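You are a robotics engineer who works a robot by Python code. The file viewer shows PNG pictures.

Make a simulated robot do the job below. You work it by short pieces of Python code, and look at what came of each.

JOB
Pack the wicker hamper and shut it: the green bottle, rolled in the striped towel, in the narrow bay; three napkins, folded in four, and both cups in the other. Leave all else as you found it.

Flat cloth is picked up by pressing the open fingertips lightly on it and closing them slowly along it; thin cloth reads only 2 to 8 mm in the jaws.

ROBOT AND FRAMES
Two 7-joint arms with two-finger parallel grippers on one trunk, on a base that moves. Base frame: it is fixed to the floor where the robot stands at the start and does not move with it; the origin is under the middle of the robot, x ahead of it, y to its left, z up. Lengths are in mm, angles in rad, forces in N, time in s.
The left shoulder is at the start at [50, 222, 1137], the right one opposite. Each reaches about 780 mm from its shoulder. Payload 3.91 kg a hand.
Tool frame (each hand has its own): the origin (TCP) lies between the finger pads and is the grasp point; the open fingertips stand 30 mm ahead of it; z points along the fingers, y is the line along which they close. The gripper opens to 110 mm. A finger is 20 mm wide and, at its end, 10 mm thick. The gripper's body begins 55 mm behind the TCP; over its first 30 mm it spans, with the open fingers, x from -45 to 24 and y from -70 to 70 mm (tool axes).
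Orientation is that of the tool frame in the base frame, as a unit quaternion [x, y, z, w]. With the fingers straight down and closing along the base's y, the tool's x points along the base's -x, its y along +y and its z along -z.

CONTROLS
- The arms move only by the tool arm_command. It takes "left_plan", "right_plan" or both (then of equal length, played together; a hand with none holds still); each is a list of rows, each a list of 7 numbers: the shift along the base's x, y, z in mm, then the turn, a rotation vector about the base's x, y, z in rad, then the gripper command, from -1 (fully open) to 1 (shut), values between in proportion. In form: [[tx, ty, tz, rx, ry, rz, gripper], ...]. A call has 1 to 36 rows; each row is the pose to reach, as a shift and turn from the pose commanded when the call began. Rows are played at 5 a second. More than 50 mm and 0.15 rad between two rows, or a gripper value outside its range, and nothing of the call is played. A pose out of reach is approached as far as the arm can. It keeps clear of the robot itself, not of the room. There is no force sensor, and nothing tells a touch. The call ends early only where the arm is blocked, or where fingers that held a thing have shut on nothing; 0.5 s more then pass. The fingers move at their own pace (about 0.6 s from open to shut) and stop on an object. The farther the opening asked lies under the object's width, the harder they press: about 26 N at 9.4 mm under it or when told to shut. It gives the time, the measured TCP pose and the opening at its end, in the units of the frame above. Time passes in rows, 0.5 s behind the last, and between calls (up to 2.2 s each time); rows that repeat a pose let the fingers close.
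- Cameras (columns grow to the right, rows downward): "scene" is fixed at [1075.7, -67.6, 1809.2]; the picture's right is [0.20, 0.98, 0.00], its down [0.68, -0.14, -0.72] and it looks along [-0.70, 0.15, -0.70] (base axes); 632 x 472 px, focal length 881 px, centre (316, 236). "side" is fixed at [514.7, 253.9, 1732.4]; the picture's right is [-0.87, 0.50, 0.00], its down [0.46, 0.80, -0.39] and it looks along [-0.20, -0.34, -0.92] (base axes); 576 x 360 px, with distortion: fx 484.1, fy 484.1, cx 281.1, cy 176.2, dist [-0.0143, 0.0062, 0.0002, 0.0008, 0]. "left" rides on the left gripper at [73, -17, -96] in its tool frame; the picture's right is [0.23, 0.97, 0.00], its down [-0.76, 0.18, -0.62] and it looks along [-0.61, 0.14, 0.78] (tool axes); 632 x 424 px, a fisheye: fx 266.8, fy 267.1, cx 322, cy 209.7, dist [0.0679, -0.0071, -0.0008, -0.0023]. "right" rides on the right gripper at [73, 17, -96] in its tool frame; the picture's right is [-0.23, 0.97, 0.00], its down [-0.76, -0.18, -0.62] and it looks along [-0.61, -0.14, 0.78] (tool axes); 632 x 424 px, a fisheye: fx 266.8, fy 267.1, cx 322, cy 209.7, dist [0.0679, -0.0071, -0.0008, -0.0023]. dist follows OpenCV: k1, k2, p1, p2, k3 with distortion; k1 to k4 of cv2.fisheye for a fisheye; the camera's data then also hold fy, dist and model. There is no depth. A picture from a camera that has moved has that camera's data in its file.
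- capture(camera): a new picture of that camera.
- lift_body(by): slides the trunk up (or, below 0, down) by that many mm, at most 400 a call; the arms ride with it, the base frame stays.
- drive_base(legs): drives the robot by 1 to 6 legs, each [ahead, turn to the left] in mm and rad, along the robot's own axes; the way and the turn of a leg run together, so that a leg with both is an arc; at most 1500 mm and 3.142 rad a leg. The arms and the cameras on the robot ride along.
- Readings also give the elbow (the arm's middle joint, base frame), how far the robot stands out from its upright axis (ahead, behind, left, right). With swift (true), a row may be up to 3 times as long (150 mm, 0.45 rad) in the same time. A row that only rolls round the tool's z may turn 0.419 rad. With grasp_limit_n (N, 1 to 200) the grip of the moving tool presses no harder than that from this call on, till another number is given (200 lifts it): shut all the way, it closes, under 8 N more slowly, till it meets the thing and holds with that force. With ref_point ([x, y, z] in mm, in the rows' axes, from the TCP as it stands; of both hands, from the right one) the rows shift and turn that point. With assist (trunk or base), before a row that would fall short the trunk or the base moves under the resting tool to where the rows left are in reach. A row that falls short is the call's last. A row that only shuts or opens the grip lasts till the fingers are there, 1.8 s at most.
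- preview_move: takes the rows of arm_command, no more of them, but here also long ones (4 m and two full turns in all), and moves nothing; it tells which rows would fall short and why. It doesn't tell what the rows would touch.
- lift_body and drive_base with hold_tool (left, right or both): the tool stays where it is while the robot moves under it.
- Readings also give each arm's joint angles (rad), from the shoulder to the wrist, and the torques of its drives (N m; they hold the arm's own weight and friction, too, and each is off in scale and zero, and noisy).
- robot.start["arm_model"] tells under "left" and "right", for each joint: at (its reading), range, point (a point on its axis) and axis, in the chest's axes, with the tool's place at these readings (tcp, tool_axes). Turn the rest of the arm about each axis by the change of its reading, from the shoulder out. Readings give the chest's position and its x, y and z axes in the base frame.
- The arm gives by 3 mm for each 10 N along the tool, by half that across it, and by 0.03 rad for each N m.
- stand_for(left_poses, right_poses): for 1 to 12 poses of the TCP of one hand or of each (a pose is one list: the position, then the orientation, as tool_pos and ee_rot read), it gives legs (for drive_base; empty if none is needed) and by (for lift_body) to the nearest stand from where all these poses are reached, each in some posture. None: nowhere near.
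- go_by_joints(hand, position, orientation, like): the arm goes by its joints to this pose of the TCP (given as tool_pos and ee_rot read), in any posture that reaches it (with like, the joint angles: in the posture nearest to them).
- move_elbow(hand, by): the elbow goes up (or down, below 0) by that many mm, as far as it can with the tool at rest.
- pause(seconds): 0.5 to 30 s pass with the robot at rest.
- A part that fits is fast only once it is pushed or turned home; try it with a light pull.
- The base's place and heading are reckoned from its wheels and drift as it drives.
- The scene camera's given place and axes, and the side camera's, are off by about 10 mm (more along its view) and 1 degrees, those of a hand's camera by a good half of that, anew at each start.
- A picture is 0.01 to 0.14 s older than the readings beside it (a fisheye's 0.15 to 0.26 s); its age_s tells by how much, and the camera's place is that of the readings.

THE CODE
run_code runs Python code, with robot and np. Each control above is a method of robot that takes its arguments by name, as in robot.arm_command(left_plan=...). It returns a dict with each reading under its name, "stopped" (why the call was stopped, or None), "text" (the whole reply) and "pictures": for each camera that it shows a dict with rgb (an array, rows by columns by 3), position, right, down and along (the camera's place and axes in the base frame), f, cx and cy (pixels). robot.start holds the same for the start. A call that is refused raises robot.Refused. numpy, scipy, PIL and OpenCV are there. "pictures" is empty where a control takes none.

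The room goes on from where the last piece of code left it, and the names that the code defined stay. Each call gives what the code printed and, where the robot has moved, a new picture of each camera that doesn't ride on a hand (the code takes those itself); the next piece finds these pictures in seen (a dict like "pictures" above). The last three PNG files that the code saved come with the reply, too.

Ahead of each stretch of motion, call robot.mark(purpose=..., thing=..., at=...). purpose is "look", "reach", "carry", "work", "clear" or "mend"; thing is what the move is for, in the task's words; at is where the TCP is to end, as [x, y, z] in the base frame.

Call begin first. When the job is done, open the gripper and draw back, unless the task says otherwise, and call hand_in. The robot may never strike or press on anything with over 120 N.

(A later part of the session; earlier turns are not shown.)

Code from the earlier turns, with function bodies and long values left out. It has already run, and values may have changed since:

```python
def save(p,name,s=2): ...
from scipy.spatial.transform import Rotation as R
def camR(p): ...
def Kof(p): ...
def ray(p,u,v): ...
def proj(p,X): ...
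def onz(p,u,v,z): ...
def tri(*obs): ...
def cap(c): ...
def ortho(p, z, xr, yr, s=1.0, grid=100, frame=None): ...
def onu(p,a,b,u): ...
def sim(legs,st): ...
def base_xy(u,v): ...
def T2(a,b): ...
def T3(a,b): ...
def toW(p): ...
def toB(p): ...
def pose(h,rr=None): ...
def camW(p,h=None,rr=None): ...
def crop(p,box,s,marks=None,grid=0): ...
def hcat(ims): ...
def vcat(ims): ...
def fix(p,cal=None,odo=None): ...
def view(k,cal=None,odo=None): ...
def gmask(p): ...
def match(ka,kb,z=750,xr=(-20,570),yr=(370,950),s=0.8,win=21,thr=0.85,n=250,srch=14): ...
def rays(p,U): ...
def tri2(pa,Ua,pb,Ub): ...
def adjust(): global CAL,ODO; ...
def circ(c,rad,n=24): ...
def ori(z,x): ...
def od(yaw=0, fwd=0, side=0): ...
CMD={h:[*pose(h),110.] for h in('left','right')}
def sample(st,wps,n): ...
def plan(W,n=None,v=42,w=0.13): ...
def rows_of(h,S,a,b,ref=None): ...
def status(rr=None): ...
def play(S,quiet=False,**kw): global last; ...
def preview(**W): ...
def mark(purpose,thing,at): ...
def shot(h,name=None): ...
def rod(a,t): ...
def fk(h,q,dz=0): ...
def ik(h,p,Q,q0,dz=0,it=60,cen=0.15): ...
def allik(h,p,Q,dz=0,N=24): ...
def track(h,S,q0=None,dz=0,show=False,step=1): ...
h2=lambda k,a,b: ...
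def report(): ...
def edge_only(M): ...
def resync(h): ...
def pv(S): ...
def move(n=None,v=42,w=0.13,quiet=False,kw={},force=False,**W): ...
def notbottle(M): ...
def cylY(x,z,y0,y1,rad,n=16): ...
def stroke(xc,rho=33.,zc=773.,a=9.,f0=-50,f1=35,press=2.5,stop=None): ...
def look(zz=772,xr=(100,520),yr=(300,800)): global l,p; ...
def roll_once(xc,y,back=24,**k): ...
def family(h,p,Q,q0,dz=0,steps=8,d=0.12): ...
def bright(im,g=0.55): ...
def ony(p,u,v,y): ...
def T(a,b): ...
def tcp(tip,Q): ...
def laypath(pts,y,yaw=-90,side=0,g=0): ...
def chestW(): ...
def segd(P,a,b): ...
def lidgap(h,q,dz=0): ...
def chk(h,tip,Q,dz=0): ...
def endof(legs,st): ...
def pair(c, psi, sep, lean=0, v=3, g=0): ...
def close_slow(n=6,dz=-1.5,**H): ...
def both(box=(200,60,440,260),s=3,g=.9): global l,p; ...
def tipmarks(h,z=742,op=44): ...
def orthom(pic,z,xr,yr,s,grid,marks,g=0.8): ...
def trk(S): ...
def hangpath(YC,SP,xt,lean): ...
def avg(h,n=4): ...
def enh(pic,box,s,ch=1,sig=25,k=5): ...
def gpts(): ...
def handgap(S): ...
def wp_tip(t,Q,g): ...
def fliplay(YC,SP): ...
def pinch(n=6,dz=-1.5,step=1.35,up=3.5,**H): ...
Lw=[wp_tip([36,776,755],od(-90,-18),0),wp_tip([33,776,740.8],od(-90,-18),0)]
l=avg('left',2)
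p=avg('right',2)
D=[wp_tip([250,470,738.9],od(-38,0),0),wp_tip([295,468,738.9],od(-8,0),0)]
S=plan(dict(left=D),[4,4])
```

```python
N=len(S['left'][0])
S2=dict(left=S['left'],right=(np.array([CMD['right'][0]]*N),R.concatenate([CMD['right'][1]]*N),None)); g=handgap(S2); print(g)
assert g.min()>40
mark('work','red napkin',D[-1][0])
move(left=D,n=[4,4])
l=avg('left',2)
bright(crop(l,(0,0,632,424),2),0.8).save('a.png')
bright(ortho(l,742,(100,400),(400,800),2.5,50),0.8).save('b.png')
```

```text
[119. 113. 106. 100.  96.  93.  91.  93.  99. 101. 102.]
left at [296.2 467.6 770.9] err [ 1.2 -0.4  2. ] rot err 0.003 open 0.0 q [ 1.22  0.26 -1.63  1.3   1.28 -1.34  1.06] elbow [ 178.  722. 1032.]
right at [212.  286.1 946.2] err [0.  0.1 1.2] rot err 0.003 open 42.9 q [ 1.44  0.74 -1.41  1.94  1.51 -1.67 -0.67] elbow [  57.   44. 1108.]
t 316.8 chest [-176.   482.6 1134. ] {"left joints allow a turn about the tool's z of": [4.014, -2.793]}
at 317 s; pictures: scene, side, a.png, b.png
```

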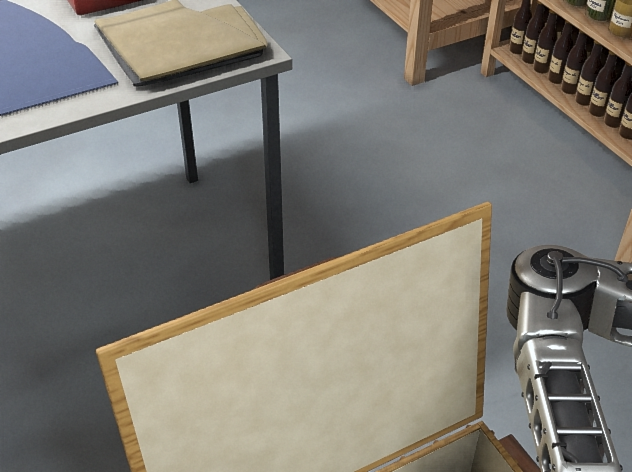

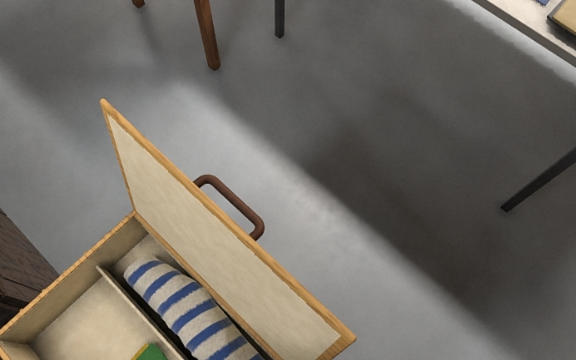

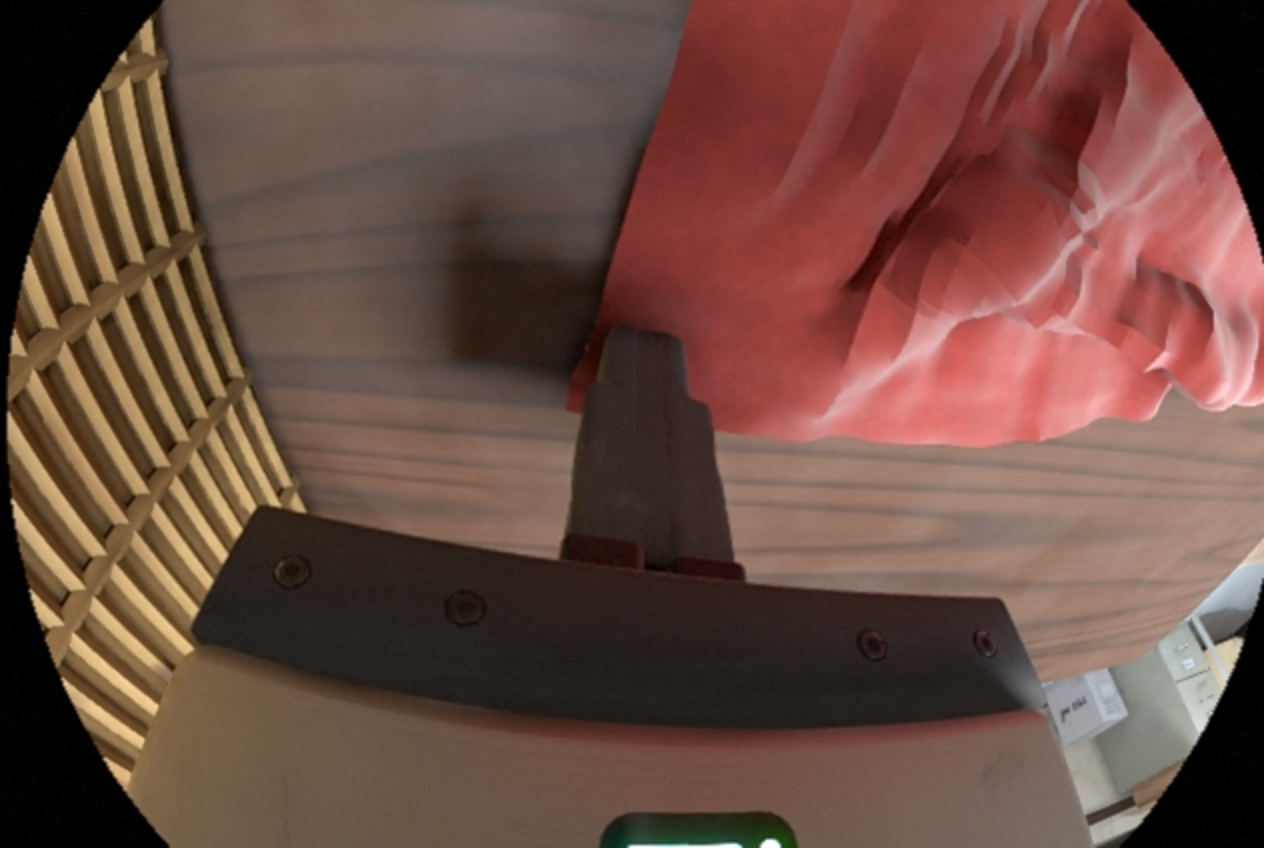

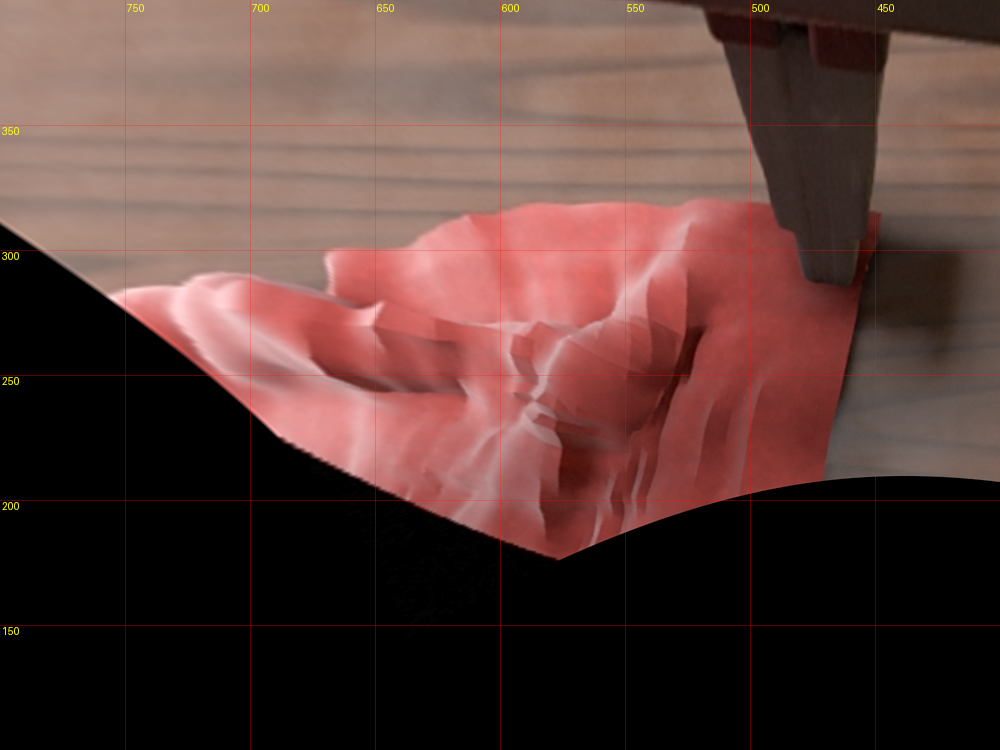

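```python
Lw=[wp_tip([295,470,775],od(-10,0),0),([285,590,880],od(-45,0),25),([245,755,905],od(-86,0),44),([243,762,905],od(-88,0),44)]
Rw=[([212,288,946],od(100),44),([235,330,945],od(99),44),([277,466,850],od(98),44),([278,470,842],od(98),44)]
nn=[2,5,5,2]
S=plan(dict(left=Lw,right=Rw),nn); trk(S); print(handgap(S)); print(np.round(S['right'][0]))
mark('reach','red napkin',Rw[-1][0])
move(left=Lw,right=Rw,n=nn)
l=avg('left',2); p=avg('right',2)
bright(crop(l,(0,0,632,300),3),0.8).save('a.png')
hcat([bright(ortho(l,742,(-20,380),(500,860),2.6,50),0.8),orthom(p,742,(-20,380),(400,700),2.6,50,tipmarks('right'))]).save('b.png')
```

```text
left err 0.0 margin 0.52 rows 17
right err 0.0 margin 0.35 rows 17
[ 91.  81.  79.  86.  93. 105. 117. 132. 144. 156. 169. 181. 191. 197.
 197. 197. 198.]
[[212. 287. 946.]
 [212. 288. 946.]
 [213. 291. 946.]
 [216. 296. 946.]
 [220. 303. 946.]
 [225. 311. 946.]
 [230. 320. 945.]
 [235. 330. 945.]
 [241. 345. 940.]
 [248. 366. 928.]
 [256. 391. 911.]
 [263. 417. 893.]
 [270. 440. 874.]
 [275. 457. 859.]
 [277. 466. 850.]
 [278. 469. 845.]
 [278. 470. 842.]]
left at [243.9 761.6 905.5] err [ 0.9 -0.4  0.5] rot err 0.005 open 44.1 q [ 1.43  1.27 -1.54  1.99  1.49 -1.49 -0.7 ] elbow [  37.  962. 1118.]
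right at [279.  470.4 842.2] err [1.  0.4 0.2] rot err 0.008 open 42.9 q [ 1.32  0.07 -1.56  1.29  1.33 -1.5  -0.6 ] elbow [ 135.  222. 1058.]
t 320.7 chest [-175.6  482.5 1132.9] {"left joints allow a turn about the tool's z of": [2.269, -3.665], "right joints allow a turn about the tool's z of": [4.014, -2.443]}
at 321 s; pictures: scene, side, a.png, b.png
```

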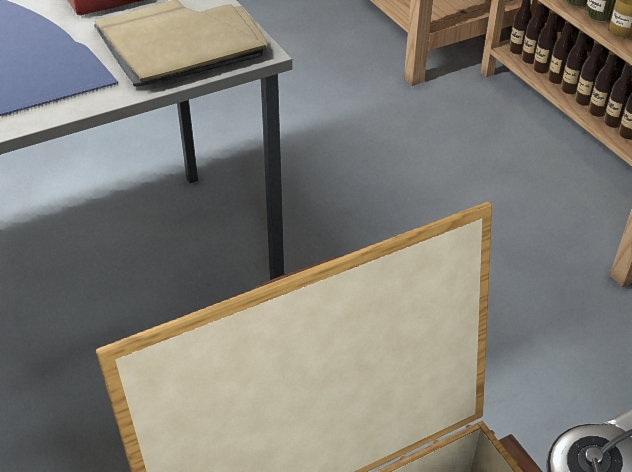

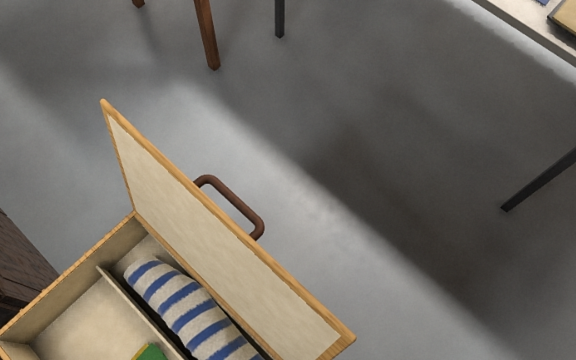

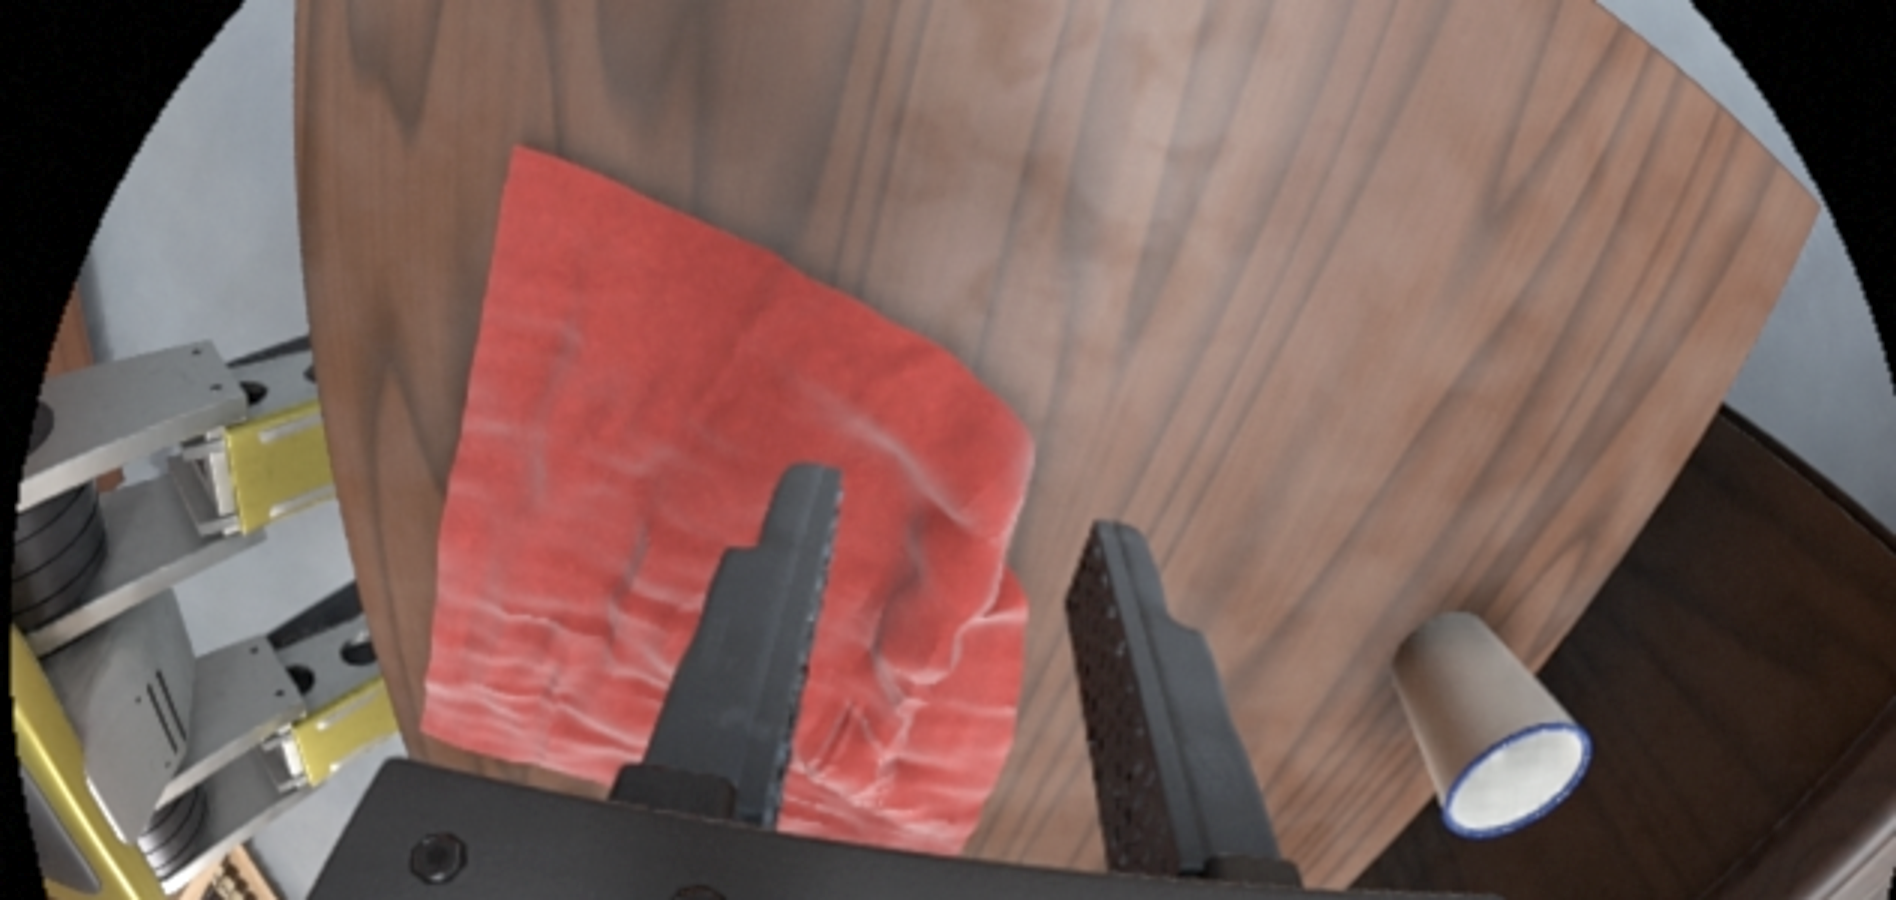

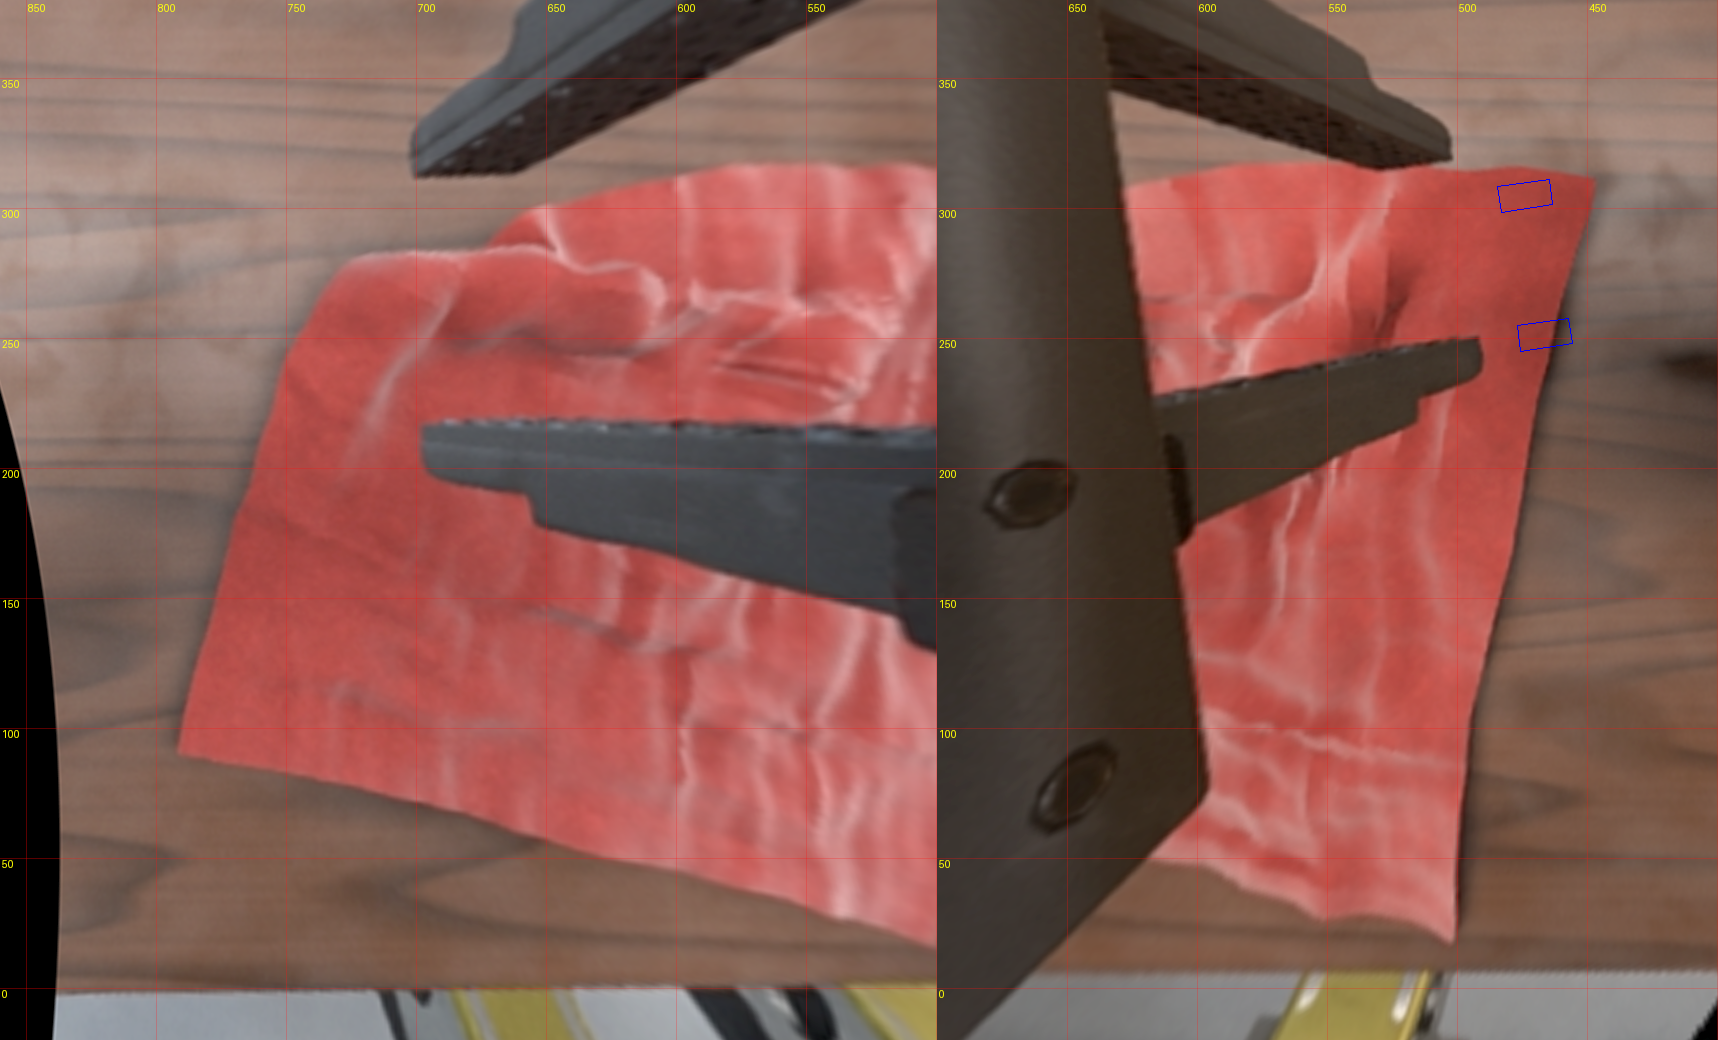

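```python
QL=od(-104); QR=od(78)
mark('reach','red napkin',[176,494,822])
move(left=[([238,738,832],QL,42),([237,735,822],QL,42)],right=[([182,492,828],QR,44),([176,494,822],QR,44)],n=[4,2])
l=avg('left',3); p=avg('right',3)
hcat([orthom(l,742,(70,330),(620,810),4,25,tipmarks('left',op=42)),orthom(p,742,(0,330),(420,600),3,25,tipmarks('right'))]).save('a.png')
hcat([bright(crop(l,(220,40,460,260),4),0.8),enh(l,(220,40,460,260),4,0,12,8)]).save('b.png')
```

```text
left at [237.8 735.3 822.3] err [0.8 0.3 0.3] rot err 0.004 open 44.1 q [ 1.31  1.16 -1.68  1.95  1.34 -1.29 -0.87] elbow [  60.  946. 1097.]
right at [176.4 494.6 822.1] err [0.4 0.6 0.1] rot err 0.003 open 42.9 q [ 1.22  0.11 -1.61  1.67  1.22 -1.53  0.09] elbow [ 125.  211. 1031.]
t 322.1 chest [-175.6  482.5 1133.7] {"left joints allow a turn about the tool's z of": [2.094, -3.84], "right joints allow a turn about the tool's z of": [3.142, -3.142]}
at 322 s; pictures: scene, side, a.png, b.png
```

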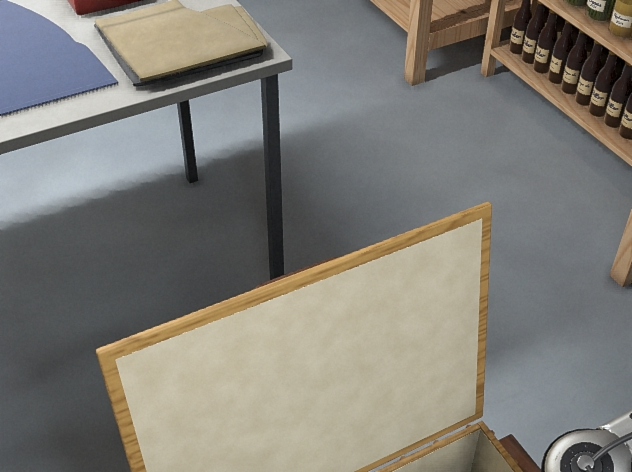

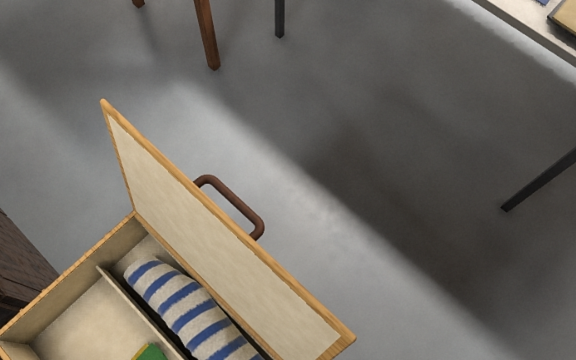

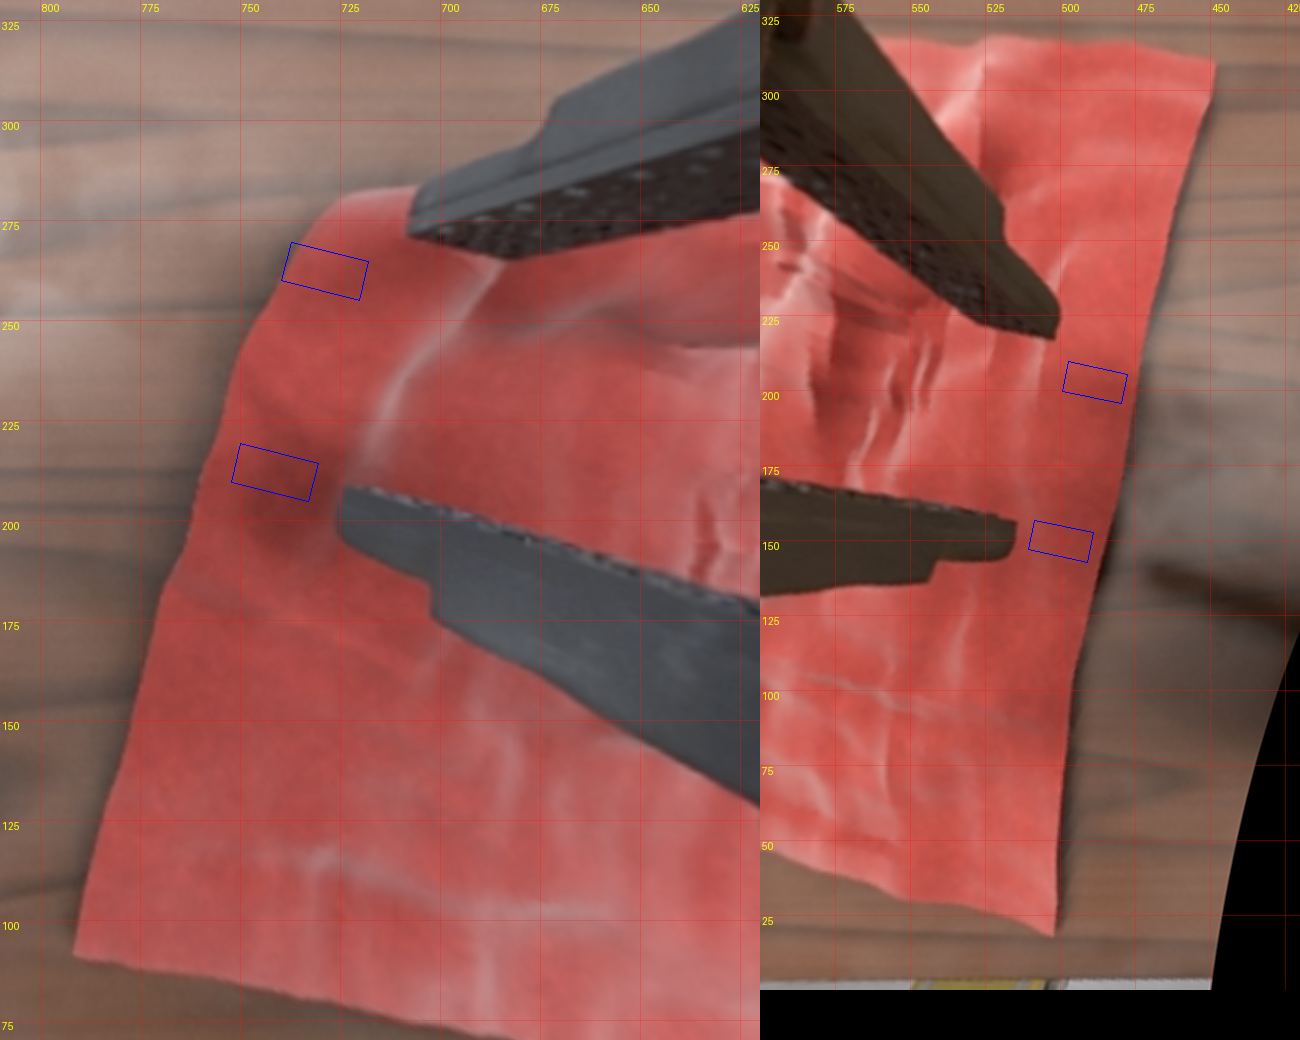

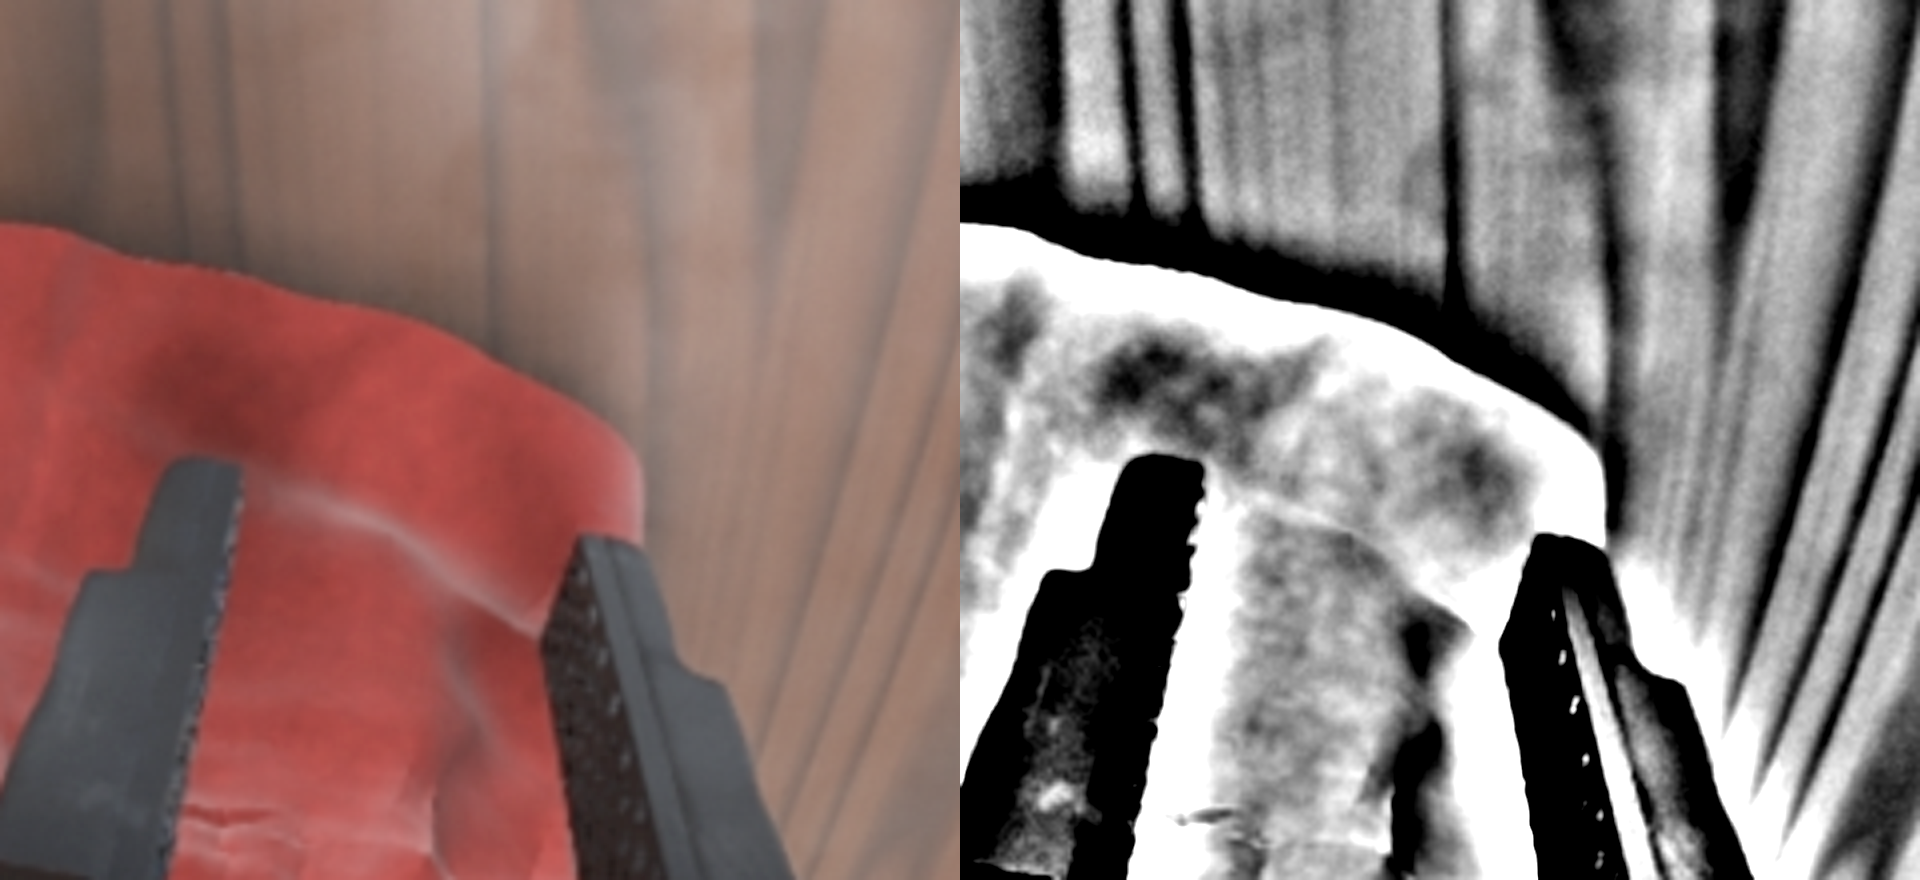

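```python
l=avg('left',8)
l2=dict(l); Rr_=l['rgb'][...,0]; Gg=l['rgb'][...,1]
v=np.clip((Rr_-120)*3.0,0,255); w=np.clip((Gg-35)*5,0,255)
a=dict(l); a['rgb']=np.dstack([v,v,v]).astype(np.uint8); b=dict(l); b['rgb']=np.dstack([w,w,w]).astype(np.uint8)
print(np.percentile(Rr_[100:200,250:350],[5,50,95]),np.percentile(Gg[100:200,250:350],[5,50,95]))
hcat([ortho(a,744,(120,310),(620,800),5,25),ortho(b,744,(120,310),(620,800),5,25)]).save('a.png')
# can the hands reach the two near corners?
for h,tip,Q in (('right',[58,514,741],od(78)),('right',[75,512,741],od(78)),('left',[125,765,741],od(-104))):
    print(h,chk(h,tip,Q))
```

```text
[ 54.25  135.375 168.5  ] [37.75  55.125 86.5  ]
right (array([ 1.126,  0.038, -1.838,  1.895,  1.058, -1.467,  0.471]), np.float64(3.97017045918119e-13), np.float64(0.43893150320482044))
right (array([ 1.141,  0.051, -1.824,  1.858,  1.079, -1.451,  0.418]), np.float64(2.639835426996735e-13), np.float64(0.45195339928887235))
left (array([ 1.234,  1.401, -1.932,  2.236,  1.052, -1.084, -0.724]), np.float64(5.234646445322164e-13), np.float64(0.276790076794013))
at 322 s; pictures: a.png
```

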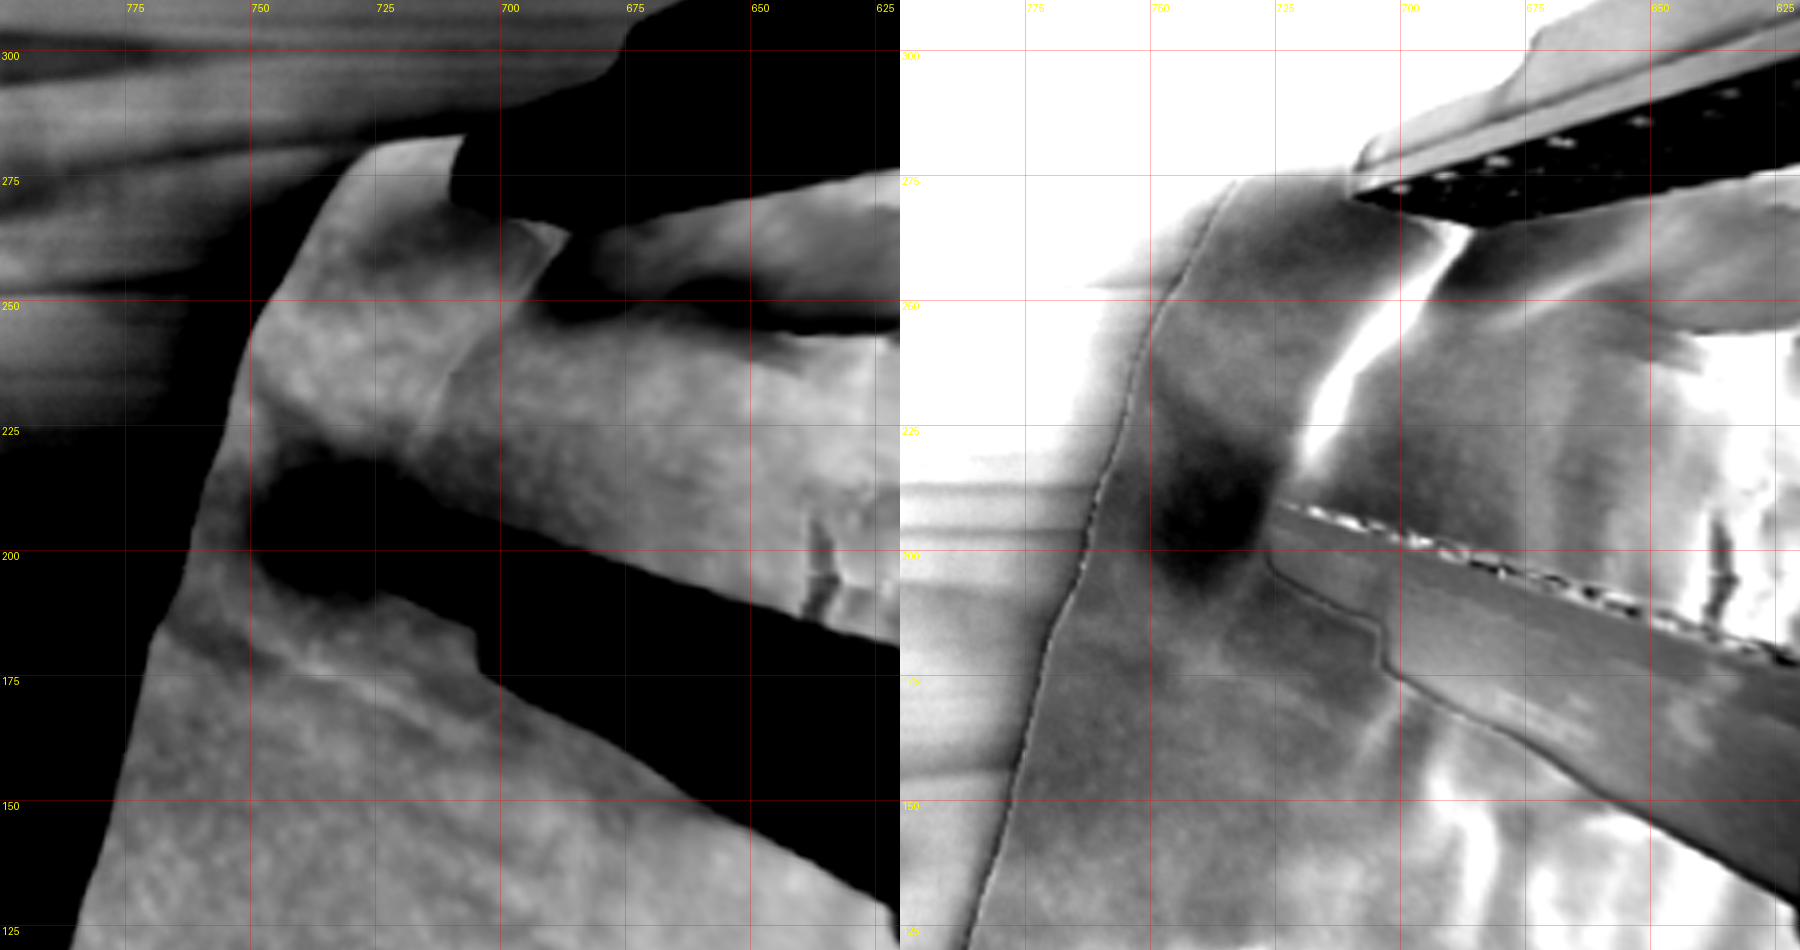

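```python
Lw=[wp_tip([290,648,778],od(-95),4),wp_tip([297,636,752],od(-93),0),wp_tip([297,636,739],od(-93),0)]
D=[wp_tip([338,634,739],od(-110),0),wp_tip([388,650,739],od(-120),0)]
U=[wp_tip([386,653,770],od(-119),10),([300,735,850],od(-106),44),([280,745,850],od(-102),44),([279,745,848],od(-102),44)]
S=plan(dict(left=Lw+D+U),[4,2,2,3,3,2,4,2,1]); trk(S)
N=len(S['left'][0]); S2=dict(left=S['left'],right=(np.array([CMD['right'][0]]*N),R.concatenate([CMD['right'][1]]*N),None)); g=handgap(S2); print(g.min())
assert g.min()>30
mark('reach','red napkin',Lw[-1][0]); move(left=Lw,n=[4,2,2])
mark('work','red napkin',D[-1][0]); move(left=D,n=[3,3])
l=avg('left',2)
bright(crop(l,(0,0,632,300),3),0.8).save('a.png')
bright(ortho(l,742,(150,450),(480,800),3,25),0.8).save('b.png')
```

```text
left err 0.0 margin 0.6 rows 23
65.0
left at [298.3 635.7 770.9] err [ 1.3 -0.3  1.9] rot err 0.005 open 0.0 q [ 1.22  0.74 -1.65  1.58  1.31 -1.27 -0.61] elbow [ 138.  857. 1053.]
right at [176.4 494.5 822.6] err [0.4 0.5 0.6] rot err 0.003 open 42.9 q [ 1.22  0.11 -1.61  1.67  1.22 -1.53  0.09] elbow [ 125.  211. 1032.]
t 324.0 chest [-176.   482.5 1133.8] {"left joints allow a turn about the tool's z of": [2.443, -3.665]}
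left at [389.2 649.8 770.9] err [ 1.2 -0.2  1.9] rot err 0.006 open 0.0 q [ 1.26  0.55 -1.63  1.08  1.44 -1.26 -1.42] elbow [ 165.  806. 1052.]
right at [176.5 494.4 822.5] err [0.5 0.4 0.5] rot err 0.003 open 42.9 q [ 1.23  0.11 -1.61  1.67  1.22 -1.53  0.09] elbow [ 125.  211. 1031.]
t 325.6 chest [-175.9  482.4 1133.4] {"left joints allow a turn about the tool's z of": [1.571, -4.363]}
at 326 s; pictures: scene, side, a.png, b.png
```

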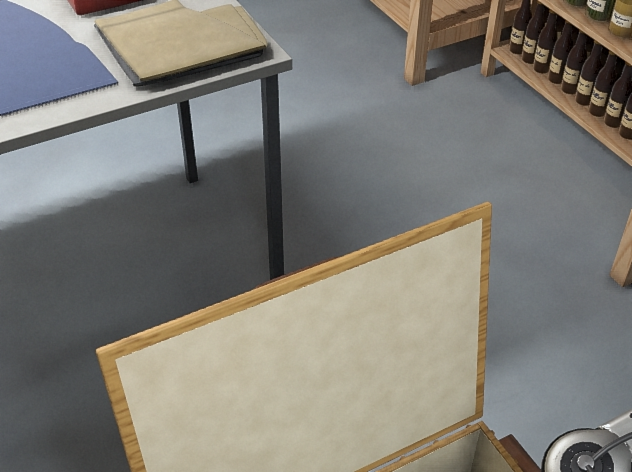

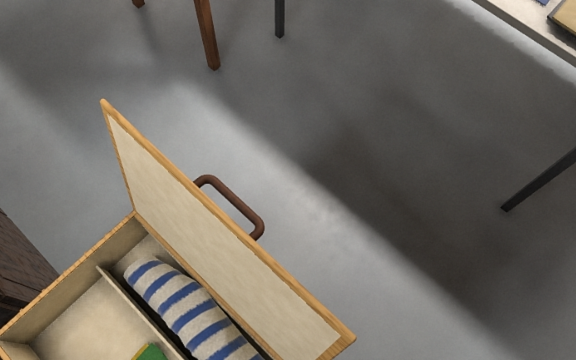

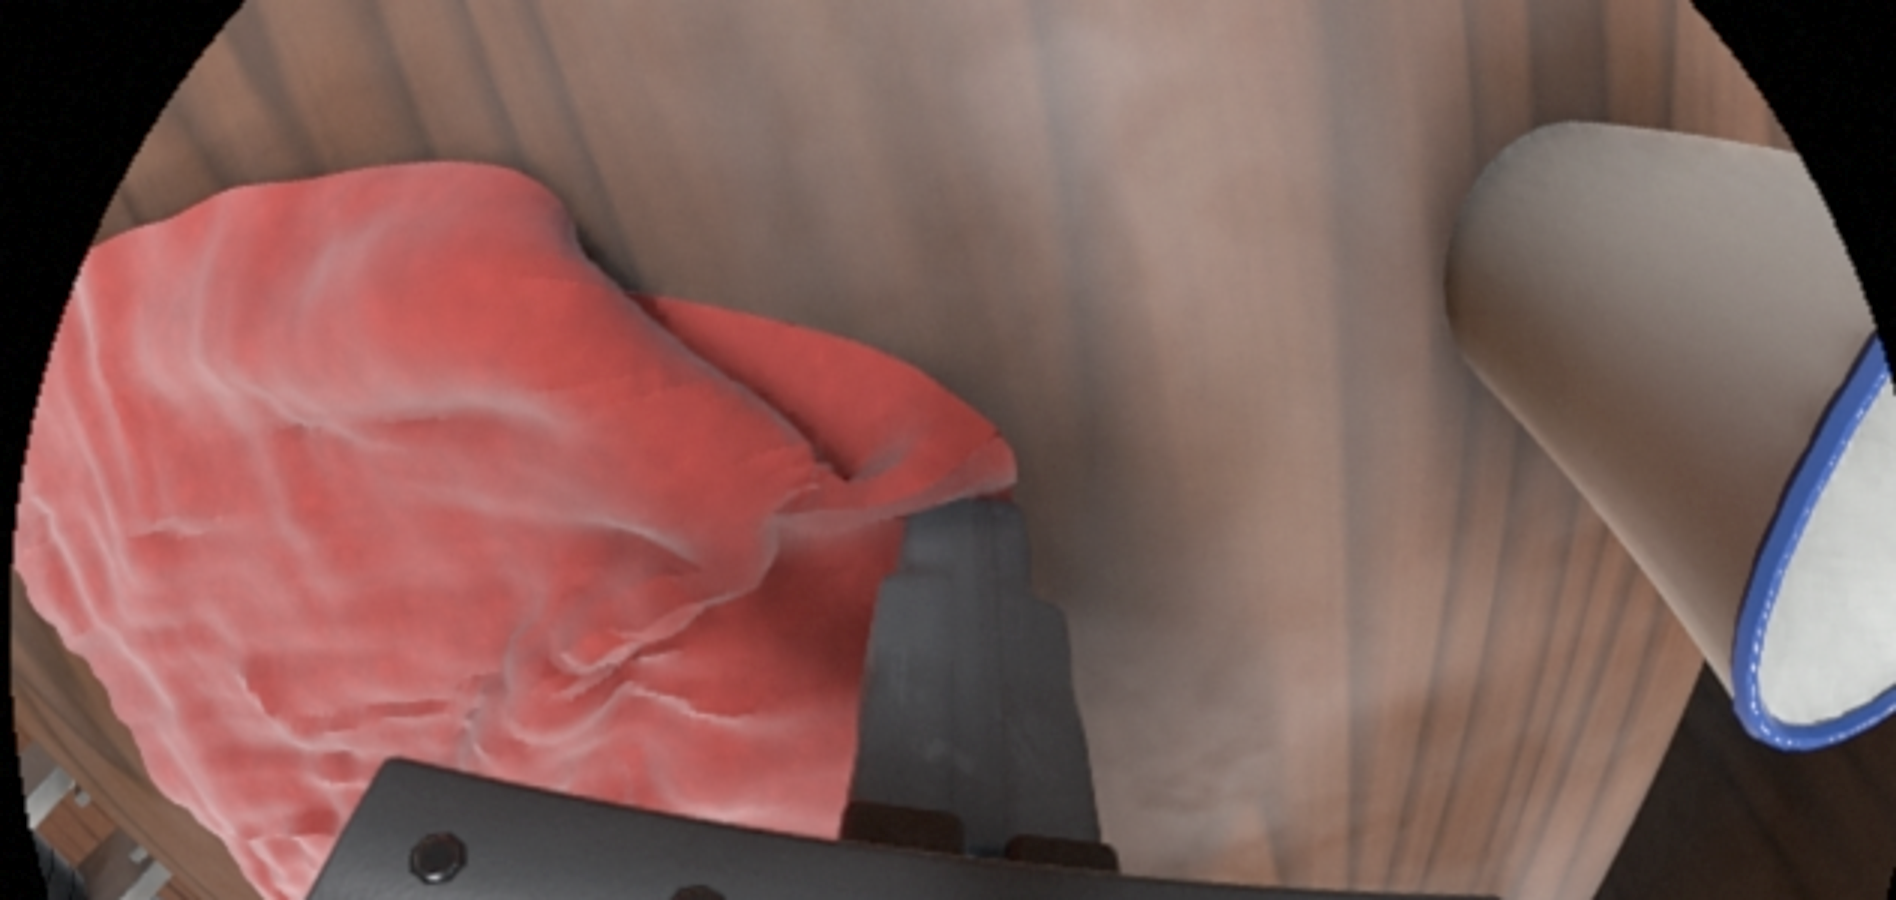

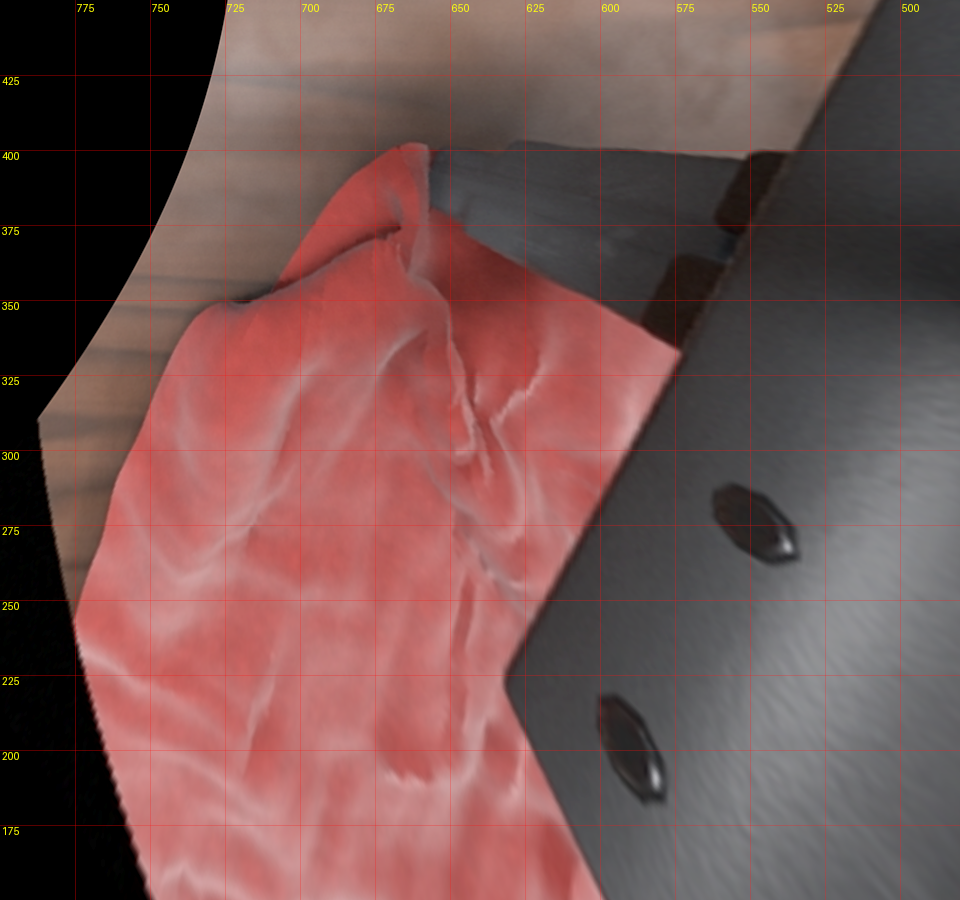

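```python
Lw=[wp_tip([384,650,778],od(-119),6),([290,725,850],od(-110),40),([185,765,832],od(-102),44),([183,766,826],od(-102),44)]
Rw=[([170,496,826],od(78),44),([140,505,830],od(78),44),([116,515,826],od(78),44),([115,515,823],od(78),44)]
mark('reach','red napkin',Lw[-1][0])
move(left=Lw,right=Rw,n=[2,3,4,1])
l=avg('left',3); p=avg('right',3)
hcat([orthom(l,742,(60,400),(620,830),3,25,tipmarks('left')),orthom(p,742,(30,370),(430,640),3,25,tipmarks('right'))]).save('a.png')
both((120,20,560,290),2,0.8).save('b.png')
```

```text
left at [183.4 766.3 826.1] err [0.4 0.3 0.1] rot err 0.007 open 42.9 q [ 1.24  1.37 -1.65  2.14  1.29 -1.27 -0.85] elbow [   6.  975. 1107.]
right at [115.3 514.7 823.5] err [ 0.3 -0.3  0.5] rot err 0.003 open 42.9 q [ 1.18  0.06 -1.64  1.82  1.17 -1.58  0.3 ] elbow [ 123.  227. 1020.]
t 328.1 chest [-175.5  482.5 1134. ] {"left joints allow a turn about the tool's z of": [2.094, -3.84], "right joints allow a turn about the tool's z of": [2.967, -3.316]}
at 328 s; pictures: scene, side, a.png, b.png
```

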